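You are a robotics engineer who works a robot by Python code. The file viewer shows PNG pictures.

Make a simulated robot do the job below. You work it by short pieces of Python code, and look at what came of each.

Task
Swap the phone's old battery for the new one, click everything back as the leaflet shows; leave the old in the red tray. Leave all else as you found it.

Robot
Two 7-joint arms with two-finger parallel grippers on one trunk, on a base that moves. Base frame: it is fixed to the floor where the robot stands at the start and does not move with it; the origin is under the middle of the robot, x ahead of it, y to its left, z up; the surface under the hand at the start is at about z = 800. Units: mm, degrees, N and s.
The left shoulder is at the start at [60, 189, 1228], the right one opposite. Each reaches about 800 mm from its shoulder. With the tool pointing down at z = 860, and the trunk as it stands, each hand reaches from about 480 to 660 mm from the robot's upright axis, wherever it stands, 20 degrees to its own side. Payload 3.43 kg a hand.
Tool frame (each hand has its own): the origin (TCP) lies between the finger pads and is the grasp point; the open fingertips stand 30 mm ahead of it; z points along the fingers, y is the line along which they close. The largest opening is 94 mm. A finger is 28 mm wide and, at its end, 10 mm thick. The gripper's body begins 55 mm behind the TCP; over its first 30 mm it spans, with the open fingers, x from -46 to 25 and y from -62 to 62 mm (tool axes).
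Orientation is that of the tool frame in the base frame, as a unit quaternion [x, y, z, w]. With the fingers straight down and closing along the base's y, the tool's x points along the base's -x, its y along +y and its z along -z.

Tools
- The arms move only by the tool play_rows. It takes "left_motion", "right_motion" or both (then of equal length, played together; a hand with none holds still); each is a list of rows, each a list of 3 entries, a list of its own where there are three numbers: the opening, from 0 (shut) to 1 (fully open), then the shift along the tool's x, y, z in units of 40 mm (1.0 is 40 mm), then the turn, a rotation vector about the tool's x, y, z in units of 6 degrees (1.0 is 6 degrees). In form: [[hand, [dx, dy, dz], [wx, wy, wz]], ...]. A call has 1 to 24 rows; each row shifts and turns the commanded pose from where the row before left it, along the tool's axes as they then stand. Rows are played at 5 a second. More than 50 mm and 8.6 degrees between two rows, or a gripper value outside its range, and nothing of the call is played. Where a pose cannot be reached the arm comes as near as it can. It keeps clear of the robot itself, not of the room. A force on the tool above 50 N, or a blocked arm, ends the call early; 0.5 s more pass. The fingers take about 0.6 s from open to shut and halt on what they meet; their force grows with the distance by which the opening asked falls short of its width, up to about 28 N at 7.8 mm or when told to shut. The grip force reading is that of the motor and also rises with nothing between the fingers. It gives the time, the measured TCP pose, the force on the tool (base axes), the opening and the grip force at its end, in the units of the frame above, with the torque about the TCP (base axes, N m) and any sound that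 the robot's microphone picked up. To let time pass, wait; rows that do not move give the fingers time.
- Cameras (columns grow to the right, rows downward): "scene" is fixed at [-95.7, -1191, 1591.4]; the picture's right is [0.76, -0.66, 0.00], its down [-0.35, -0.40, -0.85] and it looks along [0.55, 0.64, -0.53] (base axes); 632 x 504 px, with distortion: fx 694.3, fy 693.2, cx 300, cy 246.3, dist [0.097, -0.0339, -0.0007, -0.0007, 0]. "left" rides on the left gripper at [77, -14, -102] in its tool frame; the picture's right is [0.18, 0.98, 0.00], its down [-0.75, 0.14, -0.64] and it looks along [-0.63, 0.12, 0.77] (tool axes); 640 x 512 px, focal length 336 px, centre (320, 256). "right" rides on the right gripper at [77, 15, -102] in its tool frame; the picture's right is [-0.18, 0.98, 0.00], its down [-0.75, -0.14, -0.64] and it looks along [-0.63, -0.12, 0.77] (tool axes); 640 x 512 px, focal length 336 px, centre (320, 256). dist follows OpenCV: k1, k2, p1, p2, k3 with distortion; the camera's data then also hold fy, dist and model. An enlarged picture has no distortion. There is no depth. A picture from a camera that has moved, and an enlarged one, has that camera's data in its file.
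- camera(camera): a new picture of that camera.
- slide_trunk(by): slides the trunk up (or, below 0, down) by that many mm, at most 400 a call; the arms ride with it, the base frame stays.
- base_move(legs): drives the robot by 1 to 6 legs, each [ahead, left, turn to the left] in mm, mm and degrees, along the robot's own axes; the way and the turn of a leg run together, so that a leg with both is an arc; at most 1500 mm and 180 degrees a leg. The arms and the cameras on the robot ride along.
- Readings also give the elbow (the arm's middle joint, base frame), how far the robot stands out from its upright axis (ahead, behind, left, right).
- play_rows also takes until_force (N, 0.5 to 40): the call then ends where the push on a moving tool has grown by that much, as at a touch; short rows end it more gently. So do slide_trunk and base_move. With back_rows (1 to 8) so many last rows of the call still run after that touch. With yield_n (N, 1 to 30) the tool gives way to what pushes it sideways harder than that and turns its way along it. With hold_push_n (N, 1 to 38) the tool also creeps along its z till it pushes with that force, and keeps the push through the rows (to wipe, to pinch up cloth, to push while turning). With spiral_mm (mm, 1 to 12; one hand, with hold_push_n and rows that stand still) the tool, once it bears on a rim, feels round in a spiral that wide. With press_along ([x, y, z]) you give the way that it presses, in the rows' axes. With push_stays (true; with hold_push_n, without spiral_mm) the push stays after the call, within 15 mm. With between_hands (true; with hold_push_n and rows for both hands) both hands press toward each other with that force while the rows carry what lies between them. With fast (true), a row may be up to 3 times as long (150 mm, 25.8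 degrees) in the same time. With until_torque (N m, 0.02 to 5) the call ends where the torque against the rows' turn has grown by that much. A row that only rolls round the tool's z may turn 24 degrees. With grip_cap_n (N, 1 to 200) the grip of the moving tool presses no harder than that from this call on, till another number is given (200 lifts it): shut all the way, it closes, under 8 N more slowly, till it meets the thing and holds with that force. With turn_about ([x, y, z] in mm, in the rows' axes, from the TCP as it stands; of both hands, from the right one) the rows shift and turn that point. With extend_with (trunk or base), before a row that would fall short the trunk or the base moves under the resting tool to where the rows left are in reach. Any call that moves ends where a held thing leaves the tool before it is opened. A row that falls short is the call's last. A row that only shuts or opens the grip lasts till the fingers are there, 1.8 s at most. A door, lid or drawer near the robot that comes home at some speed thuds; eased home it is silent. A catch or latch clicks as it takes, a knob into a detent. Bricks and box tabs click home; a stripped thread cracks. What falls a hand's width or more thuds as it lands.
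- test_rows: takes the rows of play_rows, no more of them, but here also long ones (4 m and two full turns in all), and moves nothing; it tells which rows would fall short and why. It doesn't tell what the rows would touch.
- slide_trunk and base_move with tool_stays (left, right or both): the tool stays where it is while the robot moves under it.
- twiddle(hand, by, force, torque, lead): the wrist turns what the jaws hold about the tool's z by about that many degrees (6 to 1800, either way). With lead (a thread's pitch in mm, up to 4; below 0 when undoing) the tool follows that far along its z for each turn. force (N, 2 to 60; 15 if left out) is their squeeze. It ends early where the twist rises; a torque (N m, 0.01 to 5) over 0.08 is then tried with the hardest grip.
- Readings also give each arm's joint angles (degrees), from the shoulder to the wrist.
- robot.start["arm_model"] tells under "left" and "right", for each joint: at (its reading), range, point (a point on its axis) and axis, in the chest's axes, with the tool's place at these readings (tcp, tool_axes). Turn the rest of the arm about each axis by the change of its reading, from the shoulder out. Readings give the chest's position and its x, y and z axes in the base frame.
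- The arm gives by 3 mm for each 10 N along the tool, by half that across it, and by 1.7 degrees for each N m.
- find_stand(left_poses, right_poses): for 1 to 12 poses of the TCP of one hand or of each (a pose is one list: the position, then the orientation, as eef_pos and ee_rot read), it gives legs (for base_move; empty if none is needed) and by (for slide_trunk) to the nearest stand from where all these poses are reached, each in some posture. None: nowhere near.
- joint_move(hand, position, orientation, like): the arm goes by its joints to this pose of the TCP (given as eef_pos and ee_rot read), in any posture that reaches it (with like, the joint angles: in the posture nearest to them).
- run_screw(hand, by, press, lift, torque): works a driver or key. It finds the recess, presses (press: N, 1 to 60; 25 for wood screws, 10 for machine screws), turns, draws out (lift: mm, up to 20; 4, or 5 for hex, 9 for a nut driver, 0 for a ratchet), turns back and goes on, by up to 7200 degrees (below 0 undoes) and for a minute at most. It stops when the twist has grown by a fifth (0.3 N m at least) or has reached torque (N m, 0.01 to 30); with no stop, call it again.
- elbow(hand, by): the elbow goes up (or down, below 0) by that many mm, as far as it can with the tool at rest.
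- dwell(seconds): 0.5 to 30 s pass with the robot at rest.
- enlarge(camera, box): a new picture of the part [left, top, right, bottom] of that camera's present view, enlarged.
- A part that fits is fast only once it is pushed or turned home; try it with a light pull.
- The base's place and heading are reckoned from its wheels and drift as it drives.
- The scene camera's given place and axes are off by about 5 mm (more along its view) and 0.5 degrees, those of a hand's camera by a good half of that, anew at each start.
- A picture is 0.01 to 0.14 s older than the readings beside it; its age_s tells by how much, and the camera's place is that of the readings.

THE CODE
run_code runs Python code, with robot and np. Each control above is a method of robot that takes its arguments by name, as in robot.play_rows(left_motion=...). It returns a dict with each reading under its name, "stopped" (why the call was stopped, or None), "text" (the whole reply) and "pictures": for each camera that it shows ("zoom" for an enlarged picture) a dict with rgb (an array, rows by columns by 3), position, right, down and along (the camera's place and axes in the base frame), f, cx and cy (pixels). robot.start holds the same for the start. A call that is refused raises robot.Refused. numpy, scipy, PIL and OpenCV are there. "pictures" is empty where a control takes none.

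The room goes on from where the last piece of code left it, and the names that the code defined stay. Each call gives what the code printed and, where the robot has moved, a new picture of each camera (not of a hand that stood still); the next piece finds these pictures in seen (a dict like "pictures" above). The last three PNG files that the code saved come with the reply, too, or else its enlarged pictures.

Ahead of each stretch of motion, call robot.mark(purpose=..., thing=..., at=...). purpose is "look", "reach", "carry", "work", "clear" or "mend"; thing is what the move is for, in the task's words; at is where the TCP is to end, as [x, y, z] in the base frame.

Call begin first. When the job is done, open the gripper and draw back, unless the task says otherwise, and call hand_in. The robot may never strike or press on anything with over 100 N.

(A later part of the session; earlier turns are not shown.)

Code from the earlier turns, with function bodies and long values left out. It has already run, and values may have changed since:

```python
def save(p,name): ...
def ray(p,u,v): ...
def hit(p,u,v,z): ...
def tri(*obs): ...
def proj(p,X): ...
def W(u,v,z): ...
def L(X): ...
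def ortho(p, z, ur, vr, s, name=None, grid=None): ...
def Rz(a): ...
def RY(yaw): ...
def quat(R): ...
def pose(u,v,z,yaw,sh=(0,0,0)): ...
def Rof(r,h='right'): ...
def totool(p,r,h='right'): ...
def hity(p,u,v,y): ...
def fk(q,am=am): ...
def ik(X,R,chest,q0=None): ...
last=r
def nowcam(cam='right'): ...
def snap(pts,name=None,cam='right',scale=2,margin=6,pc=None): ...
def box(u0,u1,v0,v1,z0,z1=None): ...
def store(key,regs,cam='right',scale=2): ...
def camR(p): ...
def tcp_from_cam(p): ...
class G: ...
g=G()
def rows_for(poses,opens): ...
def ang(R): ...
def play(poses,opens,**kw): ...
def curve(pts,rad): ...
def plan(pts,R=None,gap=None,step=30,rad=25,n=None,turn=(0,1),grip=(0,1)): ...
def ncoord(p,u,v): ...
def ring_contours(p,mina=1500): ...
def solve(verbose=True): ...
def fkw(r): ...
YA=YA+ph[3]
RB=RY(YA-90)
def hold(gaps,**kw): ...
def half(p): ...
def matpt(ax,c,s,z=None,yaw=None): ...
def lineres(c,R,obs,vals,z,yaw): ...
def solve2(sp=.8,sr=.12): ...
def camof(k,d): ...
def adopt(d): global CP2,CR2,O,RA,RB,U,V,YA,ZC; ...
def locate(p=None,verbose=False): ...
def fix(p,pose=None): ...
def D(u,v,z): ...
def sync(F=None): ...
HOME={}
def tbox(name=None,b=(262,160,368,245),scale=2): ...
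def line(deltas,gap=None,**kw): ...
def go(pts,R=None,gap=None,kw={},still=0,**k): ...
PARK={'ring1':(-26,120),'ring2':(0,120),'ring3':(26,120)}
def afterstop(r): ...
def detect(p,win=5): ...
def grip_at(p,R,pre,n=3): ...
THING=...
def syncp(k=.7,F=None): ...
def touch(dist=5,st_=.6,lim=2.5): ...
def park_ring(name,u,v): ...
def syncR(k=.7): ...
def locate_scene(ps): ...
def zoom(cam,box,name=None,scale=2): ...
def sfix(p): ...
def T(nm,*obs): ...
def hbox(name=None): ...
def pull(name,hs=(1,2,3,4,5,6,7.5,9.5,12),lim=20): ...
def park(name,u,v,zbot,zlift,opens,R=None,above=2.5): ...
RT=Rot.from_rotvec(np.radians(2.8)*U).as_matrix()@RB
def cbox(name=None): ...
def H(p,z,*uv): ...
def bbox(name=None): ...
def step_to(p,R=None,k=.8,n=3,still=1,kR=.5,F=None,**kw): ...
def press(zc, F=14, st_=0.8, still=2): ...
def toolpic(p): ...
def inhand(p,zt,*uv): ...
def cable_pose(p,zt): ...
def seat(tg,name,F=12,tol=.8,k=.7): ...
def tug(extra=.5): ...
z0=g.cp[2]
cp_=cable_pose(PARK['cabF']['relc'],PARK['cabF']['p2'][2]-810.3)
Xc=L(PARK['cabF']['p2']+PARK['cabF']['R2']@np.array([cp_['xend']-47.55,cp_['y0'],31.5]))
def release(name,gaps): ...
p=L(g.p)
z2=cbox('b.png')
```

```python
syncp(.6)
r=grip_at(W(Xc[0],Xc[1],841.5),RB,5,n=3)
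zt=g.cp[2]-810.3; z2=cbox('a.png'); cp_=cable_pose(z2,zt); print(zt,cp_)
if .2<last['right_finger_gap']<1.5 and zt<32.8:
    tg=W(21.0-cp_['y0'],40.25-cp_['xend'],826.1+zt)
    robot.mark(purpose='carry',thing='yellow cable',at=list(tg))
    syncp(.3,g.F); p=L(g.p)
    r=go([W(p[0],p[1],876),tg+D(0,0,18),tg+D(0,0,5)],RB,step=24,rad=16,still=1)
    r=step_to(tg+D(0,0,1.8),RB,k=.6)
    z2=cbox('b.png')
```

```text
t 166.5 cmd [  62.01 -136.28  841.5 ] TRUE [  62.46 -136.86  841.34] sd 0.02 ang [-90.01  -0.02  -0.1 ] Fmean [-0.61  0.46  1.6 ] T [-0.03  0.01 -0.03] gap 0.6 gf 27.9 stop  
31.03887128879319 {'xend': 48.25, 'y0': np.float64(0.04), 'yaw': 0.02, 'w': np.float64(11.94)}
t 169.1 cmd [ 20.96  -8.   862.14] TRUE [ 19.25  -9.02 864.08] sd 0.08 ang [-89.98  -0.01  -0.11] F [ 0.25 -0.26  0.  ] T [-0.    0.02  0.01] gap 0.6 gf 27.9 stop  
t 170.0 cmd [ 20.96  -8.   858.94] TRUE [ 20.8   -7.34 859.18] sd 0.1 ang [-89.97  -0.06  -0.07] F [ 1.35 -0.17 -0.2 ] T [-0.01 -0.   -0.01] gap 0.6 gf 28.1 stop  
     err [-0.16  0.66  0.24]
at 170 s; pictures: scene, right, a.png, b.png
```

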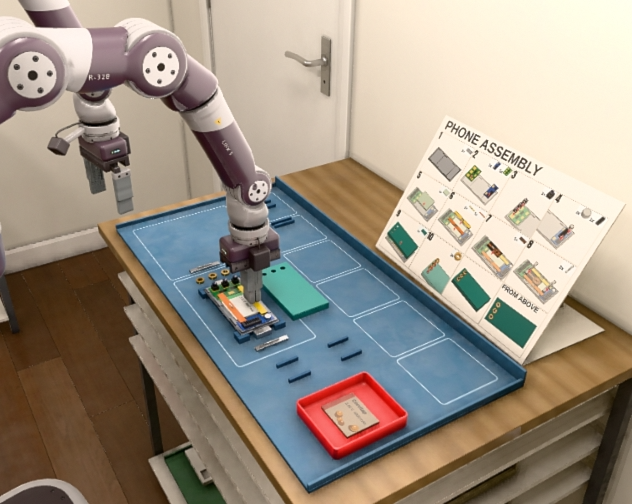

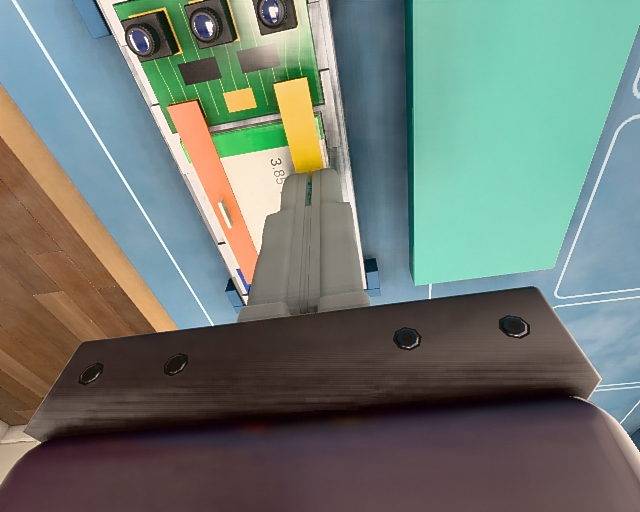

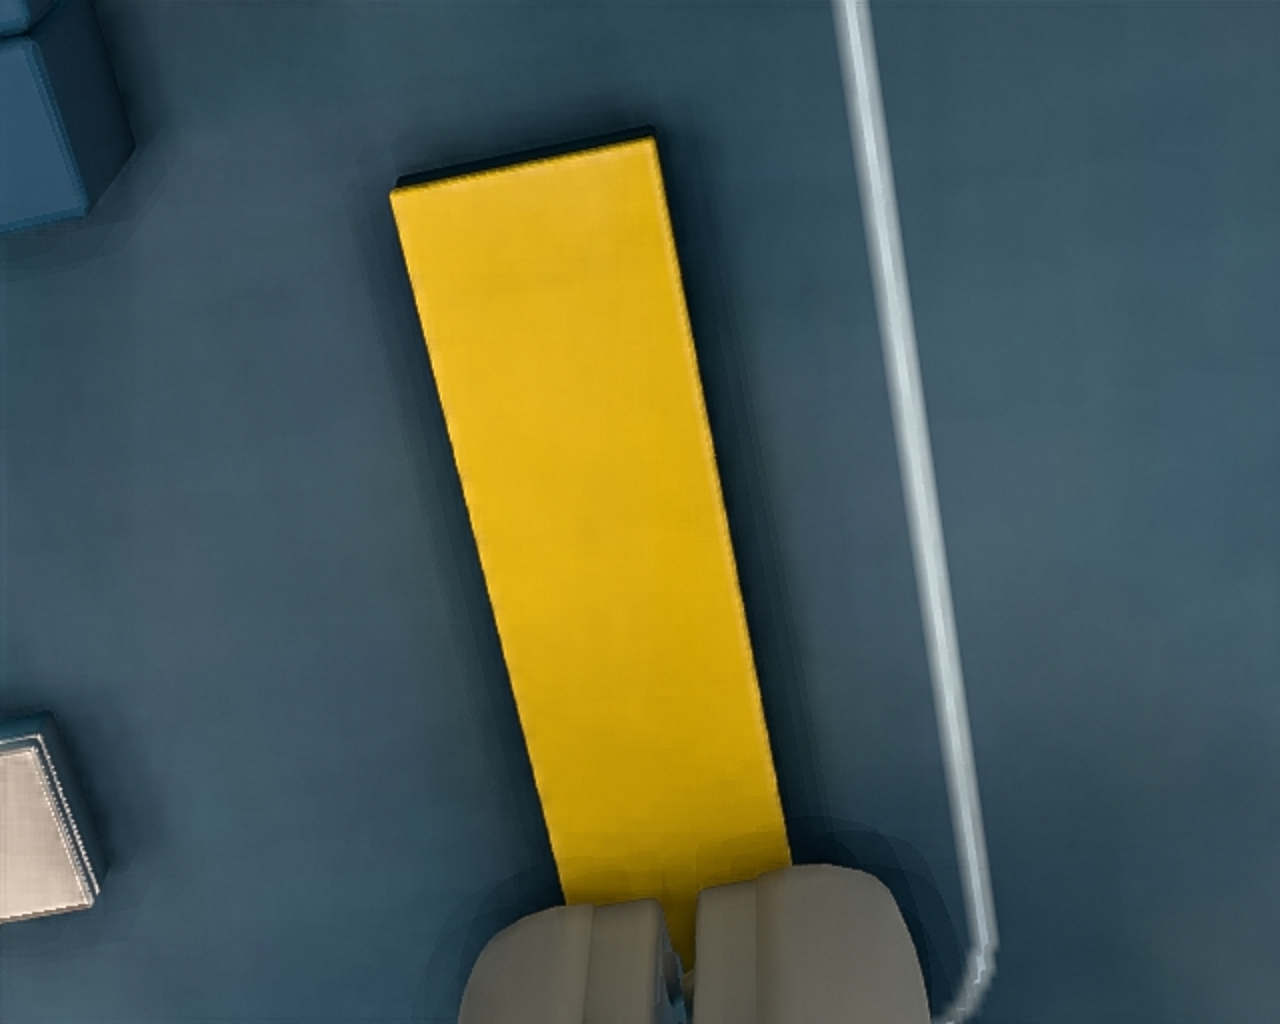

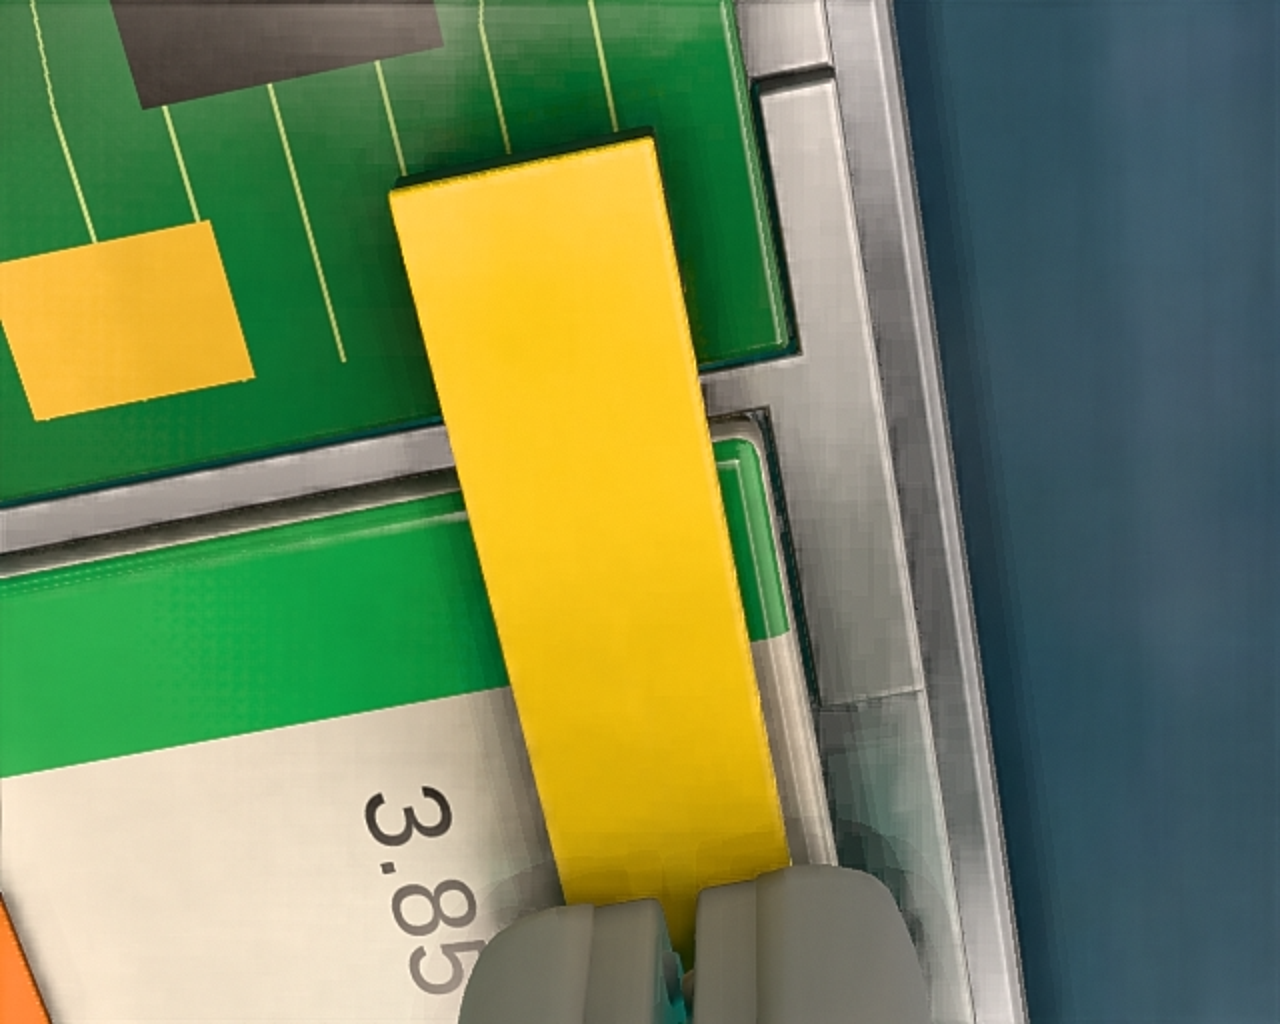

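```python
def seat(tg,name,deep=1.8,k=.7):
    robot.mark(purpose='work',thing=THING[name],at=list(tg))
    syncp(k); h0=g.p[2]-tg[2]
    r=play([(tg+D(0,0,h),g.R) for h in (h0*.7,h0*.25,-.4,-1.1,-deep,-deep,-deep)],[g.open]*7); e=L(g.cp)-L(tg); print('     err',e)
    return r,e
r,e=seat(tg,'cabF')
z2=cbox('b.png')
if r.get('heard')=='snap':
    r=tug(1.7)
s=zoom('scene',[205,270,285,334],'c.png')
```

```text
t 171.5 cmd [ 20.96  -8.   855.34] TRUE [ 21.03  -7.94 857.24] sd 0.09 ang [-89.97   0.04  -0.06] Fmean [-2.23  0.34  5.97] T [ 0.01  0.09 -0.02] gap 0.6 gf 27.4 stop  {'heard': 'snap'}
     err [0.07 0.06 0.1 ]
t 172.6 cmd [ 20.63  -7.95 859.01] TRUE [ 21.04  -7.87 857.27] sd 0.09 ang [-89.97   0.1   -0.11] Fmean [-1.6  -1.94 -4.32] T [-0.07  0.02  0.02] gap 0.6 gf 28.2 stop  
     rose 0.04
at 173 s; pictures: scene, b.png, c.png
```

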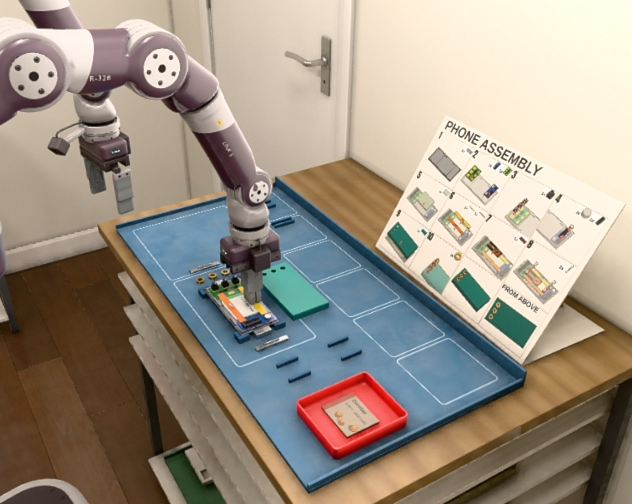

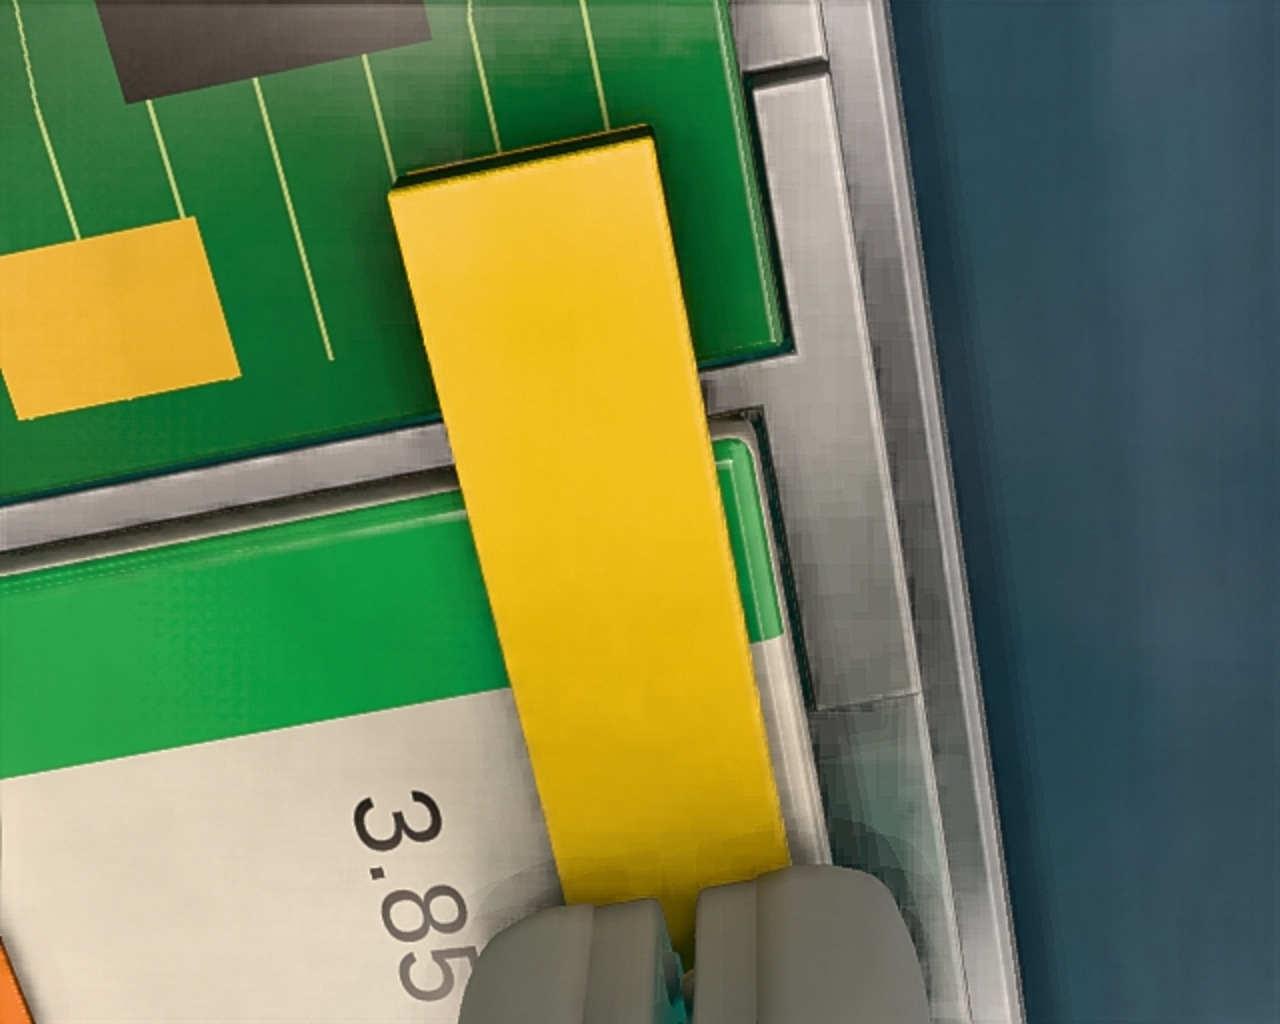

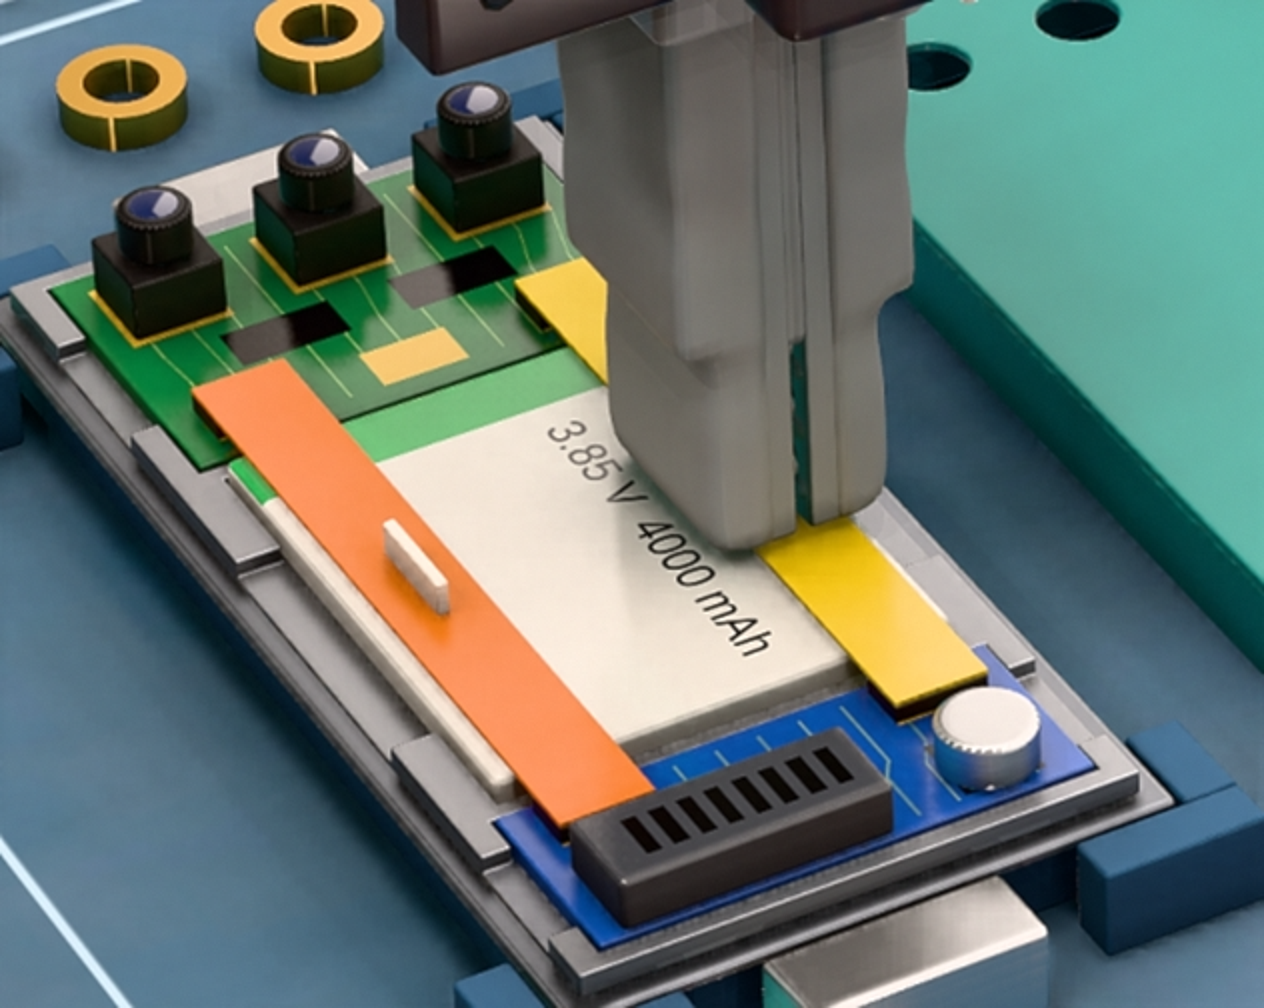

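```python
release('cabF',[4,9])
pc_=PARK['coil']['p']
robot.mark(purpose='reach',thing='charging coil',at=list(pc_))
p=L(g.p)
r=go([W(p[0],p[1],877),pc_+D(0,-1,36),pc_+D(0,-.3,6.5)],RT,step=26,rad=18,turn=(.2,.8))
z=hbox('b.png')
print('home',inhand(HOME['coil']['free'],31.38,(403,87),(767,22)))
```

```text
t 173.1 cmd [ 20.39  -8.24 856.98] TRUE [ 21.5   -7.69 858.04] sd 0.1 ang [-90.01  -0.25   0.23] F [-0.59 -0.71  0.3 ] T [-0.05  0.05 -0.01] gap 9.0 gf 0.0 stop  
t 175.7 cmd [ 67.34 131.89 847.27] TRUE [ 67.44 132.44 845.52] sd 0.06 ang [-89.94  -0.62   2.6 ] F [ 0.17  0.74 -0.3 ] T [-0.    0.01  0.  ] gap 9.0 gf 0.1 stop  
home [[ 22.78 -12.75]
 [ 22.73  12.87]]
at 176 s; pictures: scene, right, b.png
```

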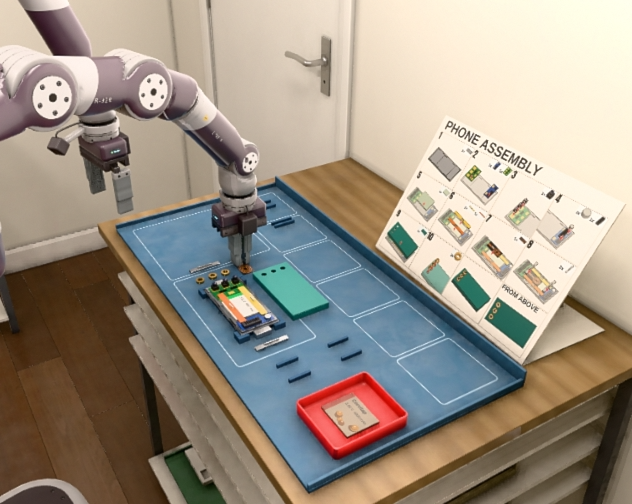

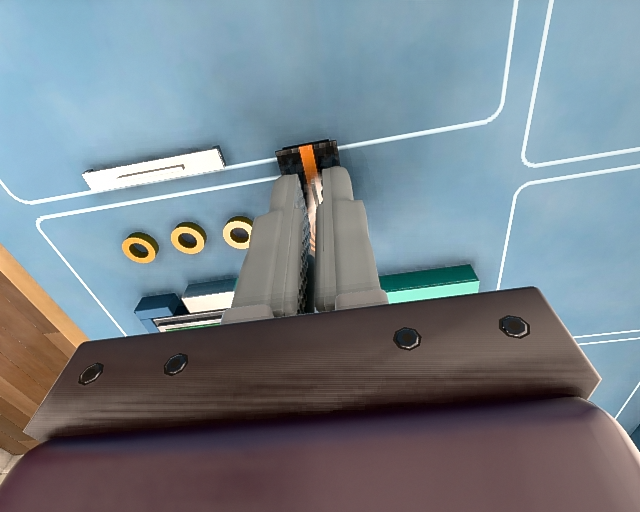

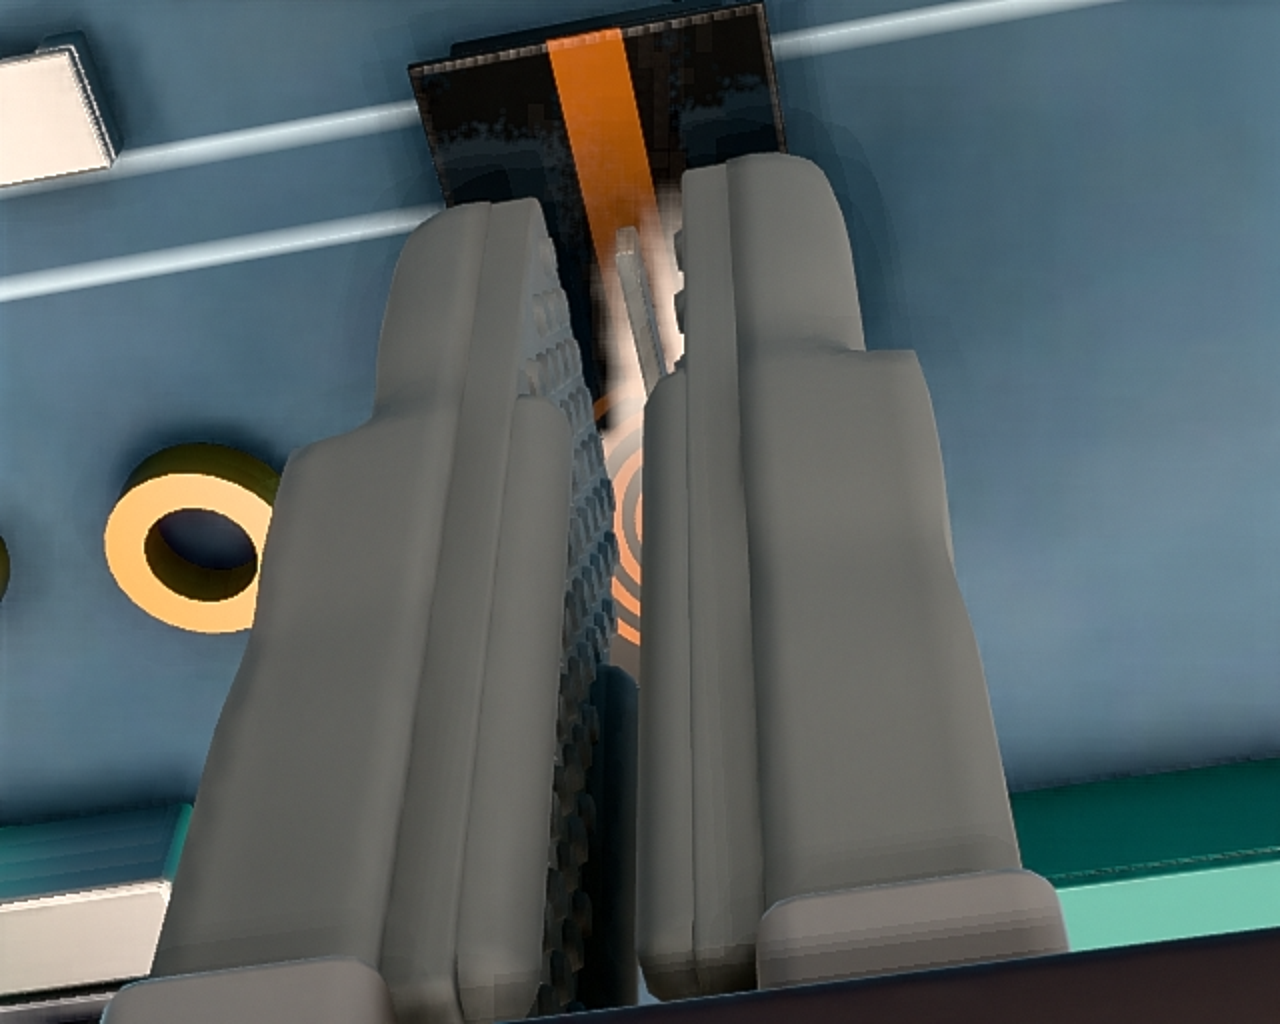

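```python
syncp(.6)
r=grip_at(pc_+D(0,0,-.2),RT,5,n=3)
z=hbox('b.png')
```

```text
t 177.7 cmd [ 67.34 132.19 840.57] TRUE [ 66.83 132.24 841.08] sd 0.07 ang [-89.95  -0.52   2.65] Fmean [-0.26 -0.84  2.1 ] T [0.02 0.   0.01] gap 0.6 gf 27.7 stop
at 178 s; pictures: scene, right, b.png
```

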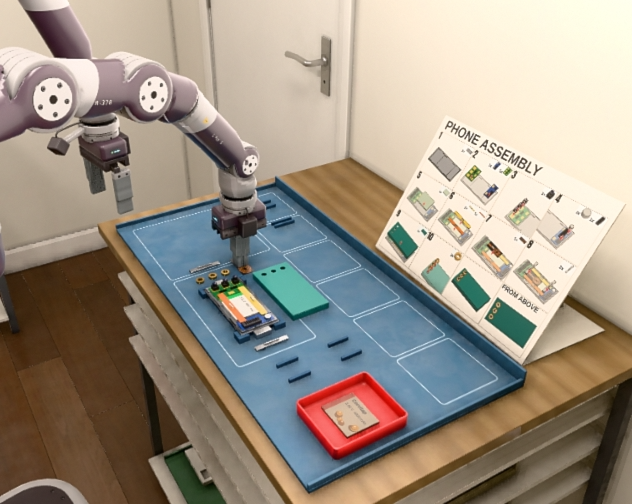

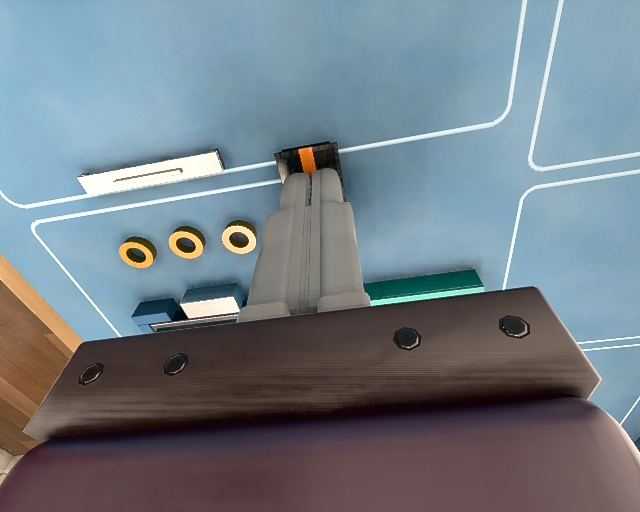

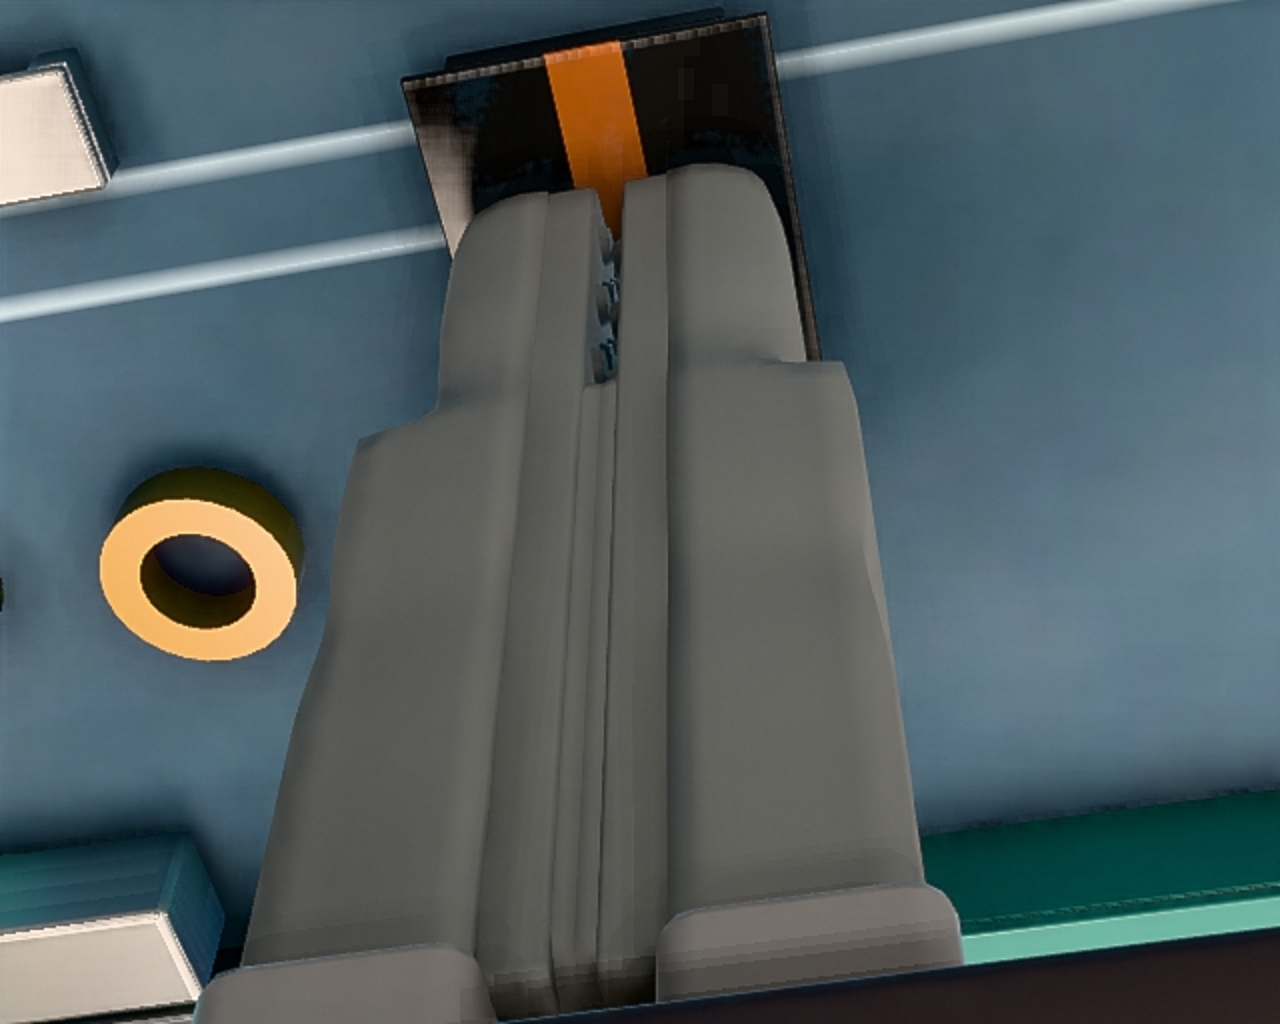

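```python
cc=inhand(z,31.7,(401,79),(766,13)); print(cc)
tg=W(0.05-cc[:,1].mean(),40.23-cc[:,0].mean(),857.7)
robot.mark(purpose='carry',thing='charging coil',at=list(tg))
syncp(.3,g.F); p=L(g.p)
r=go([W(p[0],p[1],882),tg+D(0,0,24),tg+D(0,0,5)],RB,step=24,rad=16,still=1,turn=(.2,.7))
r=step_to(tg+D(0,0,1.8),RB,k=.6)
z=hbox('b.png'); s=zoom('scene',[205,270,285,334],'c.png')
```

```text
[[ 23.24 -12.8 ]
 [ 23.24  12.89]]
t 180.4 cmd [  0.01  16.99 862.7 ] TRUE [ -0.    15.91 863.06] sd 0.14 ang [-89.83  -0.19  -0.17] F [-0.35  0.24  0.4 ] T [ 0.03 -0.   -0.01] gap 0.6 gf 27.5 stop  
t 181.3 cmd [  0.01  16.99 859.5 ] TRUE [ -0.4   17.93 859.2 ] sd 0.15 ang [-89.84  -0.23  -0.22] F [ 0.09 -0.49  0.2 ] T [ 0.02 -0.03  0.02] gap 0.6 gf 28.1 stop  
     err [-0.41  0.94 -0.3 ]
at 181 s; pictures: scene, right, b.png, c.png
```

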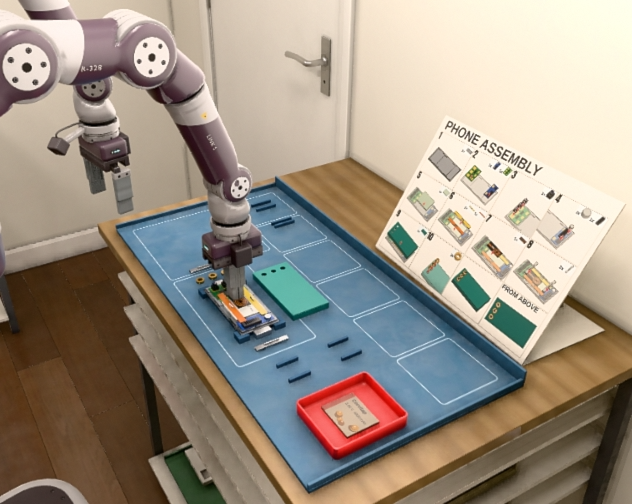

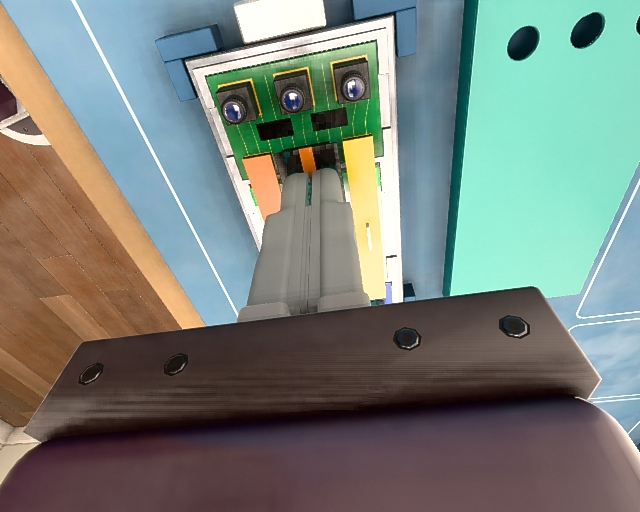

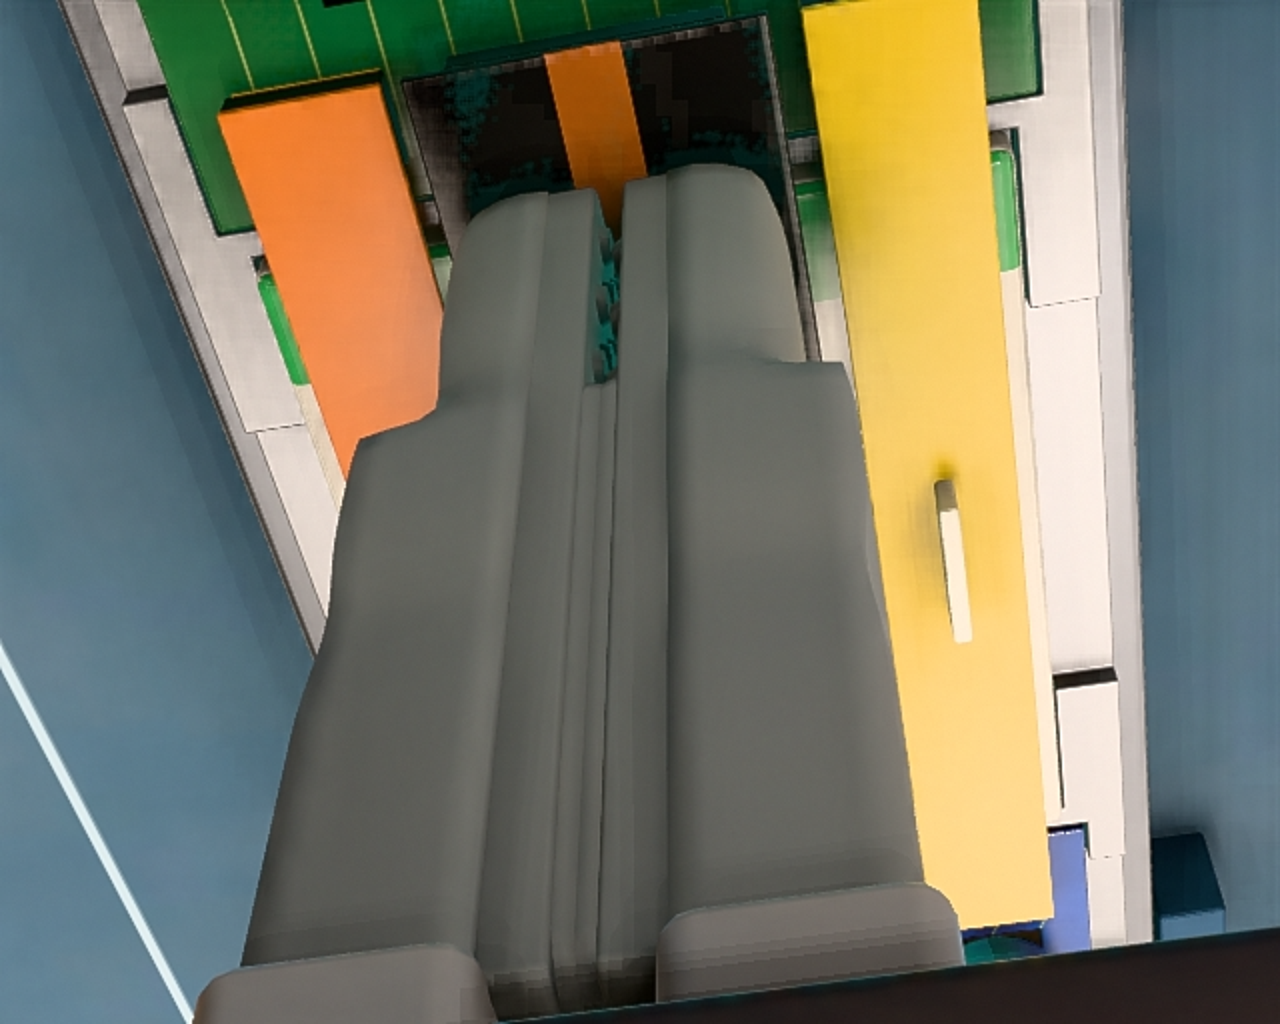

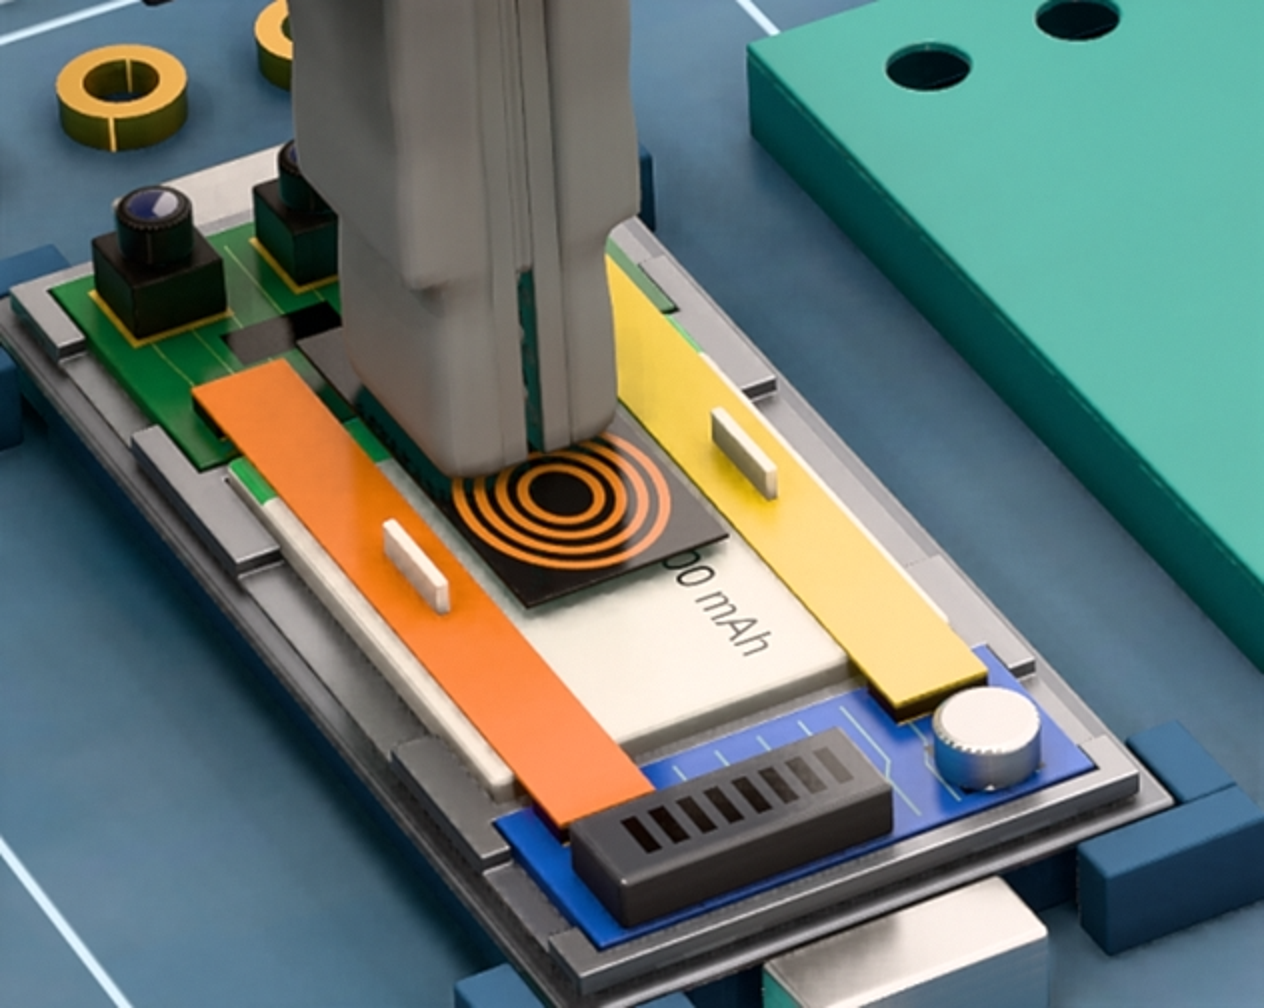

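```python
r,e=seat(tg,'coil',deep=2.0,k=.65)
z=hbox('b.png')
if r.get('heard')=='snap':
    r=tug(1.2)
s=zoom('scene',[205,270,285,334],'c.png')
```

```text
t 182.8 cmd [  0.01  16.99 855.7 ] TRUE [ -0.06  17.19 857.8 ] sd 0.16 ang [-89.88  -0.05   0.02] Fmean [-2.21  0.7   5.86] T [ 0.02  0.11 -0.03] gap 0.6 gf 27.8 stop  {'heard': 'snap'}
     err [-0.07  0.2   0.1 ]
t 183.9 cmd [ -0.32  17.1  858.83] TRUE [ -0.01  17.11 857.83] sd 0.16 ang [-89.86   0.01   0.09] Fmean [-1.16  1.24 -2.38] T [ 0.02  0.07 -0.03] gap 0.6 gf 28.3 stop  
     rose 0.03
at 184 s; pictures: scene, b.png, c.png
```

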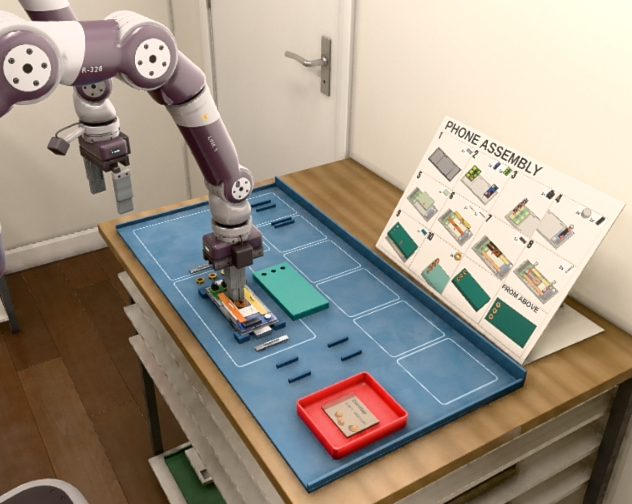

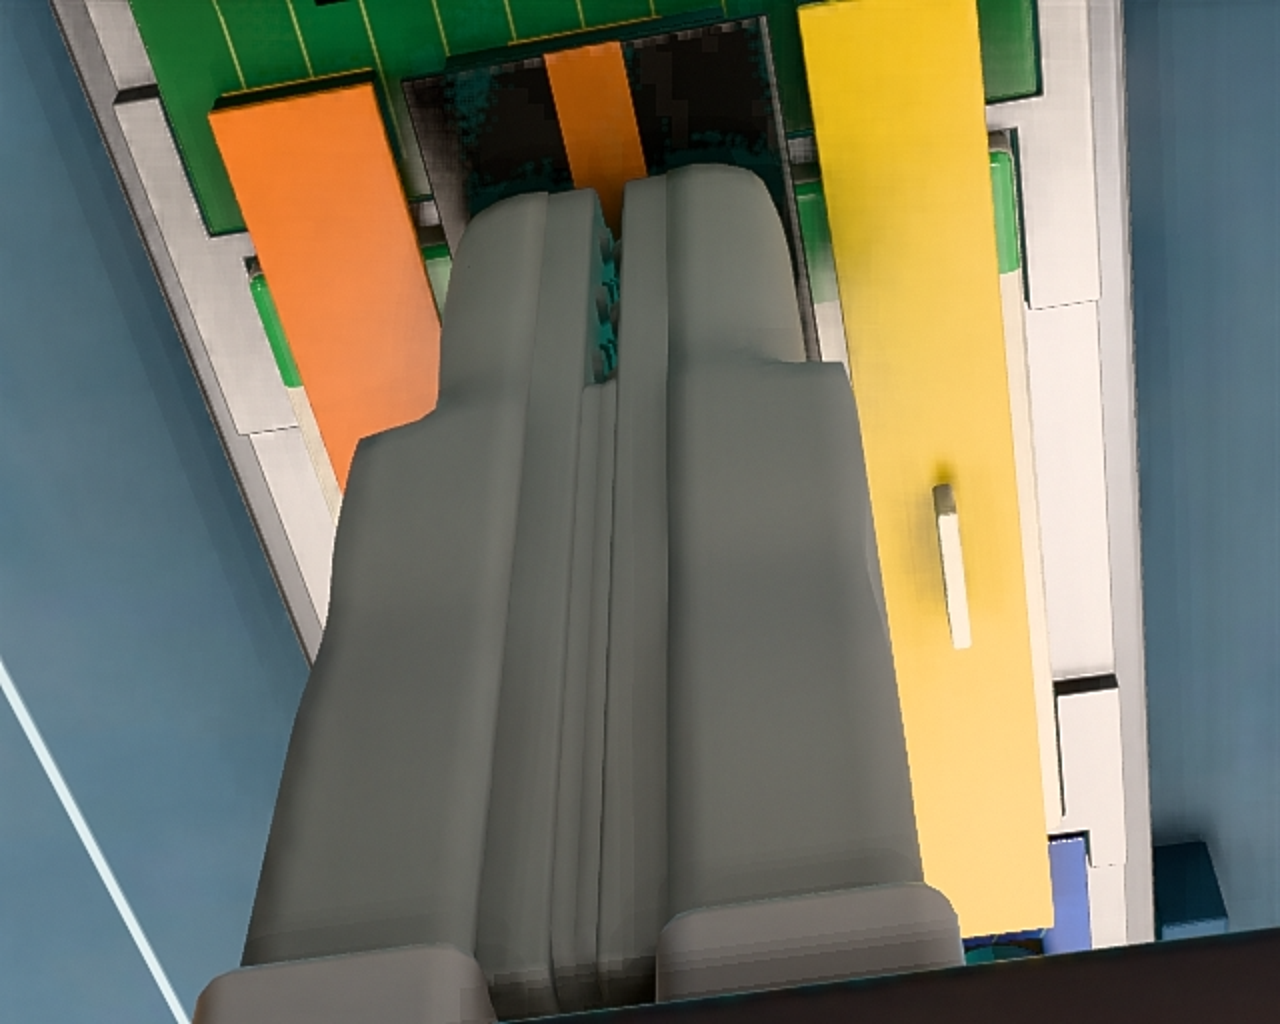

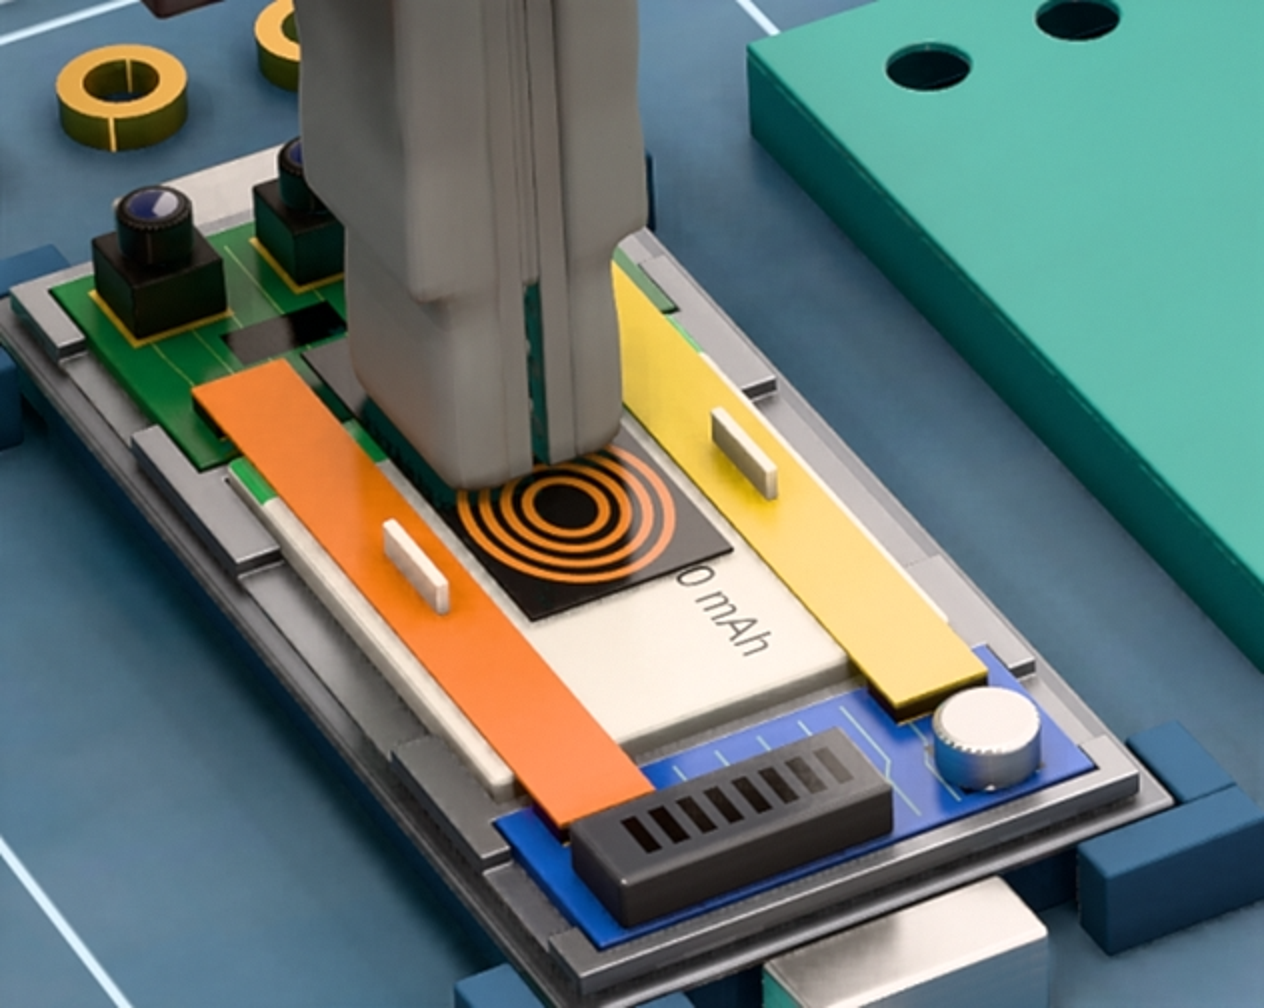

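```python
release('coil',[4,9])
pb=PARK['brT']['p']+D(0,-1,0)
robot.mark(purpose='reach',thing='upper bracket',at=list(pb))
p=L(g.p)
r=go([W(p[0],p[1],880),pb+D(0,0,40),pb+D(0,0,9)],RB,gap=68,step=26,rad=18,grip=(.25,.7))
z=hbox('b.png')
for nm,cs_ in [('brT',((274,481),(1061,362))),('brB',((270,466),(1060,344)))]:
    h=HOME[nm]; zt=h['p'][2]-827.65; c=inhand(h['free'],zt,*cs_); print(nm,zt,c,[L(h['p']+h['R']@np.r_[x,zt]) for x in c])
```

```text
t 184.6 cmd [ -0.5   17.28 857.45] TRUE [  0.4   17.41 857.9 ] sd 0.17 ang [-89.88   0.01   0.14] F [0.34 0.36 0.3 ] T [-0.01 -0.01  0.01] gap 9.0 gf 0.0 stop  
t 187.2 cmd [  0.31 158.15 848.59] TRUE [  0.62 157.25 848.84] sd 0.06 ang [-89.88   0.18  -0.13] F [-0.27 -0.76  0.  ] T [-0.01  0.01 -0.02] gap 68.0 gf 0.0 stop  
brT 27.691280748933764 [[ -5.01 -30.47]
 [ -5.41  30.65]] [array([-30.44,  32.63, 827.69]), array([ 30.68,  32.5 , 827.64])]
brB 28.00059029706688 [[ -3.79 -30.46]
 [ -4.04  30.7 ]] [array([-30.49, -54.96, 827.71]), array([ 30.66, -55.41, 827.59])]
at 187 s; pictures: scene, right, b.png
```

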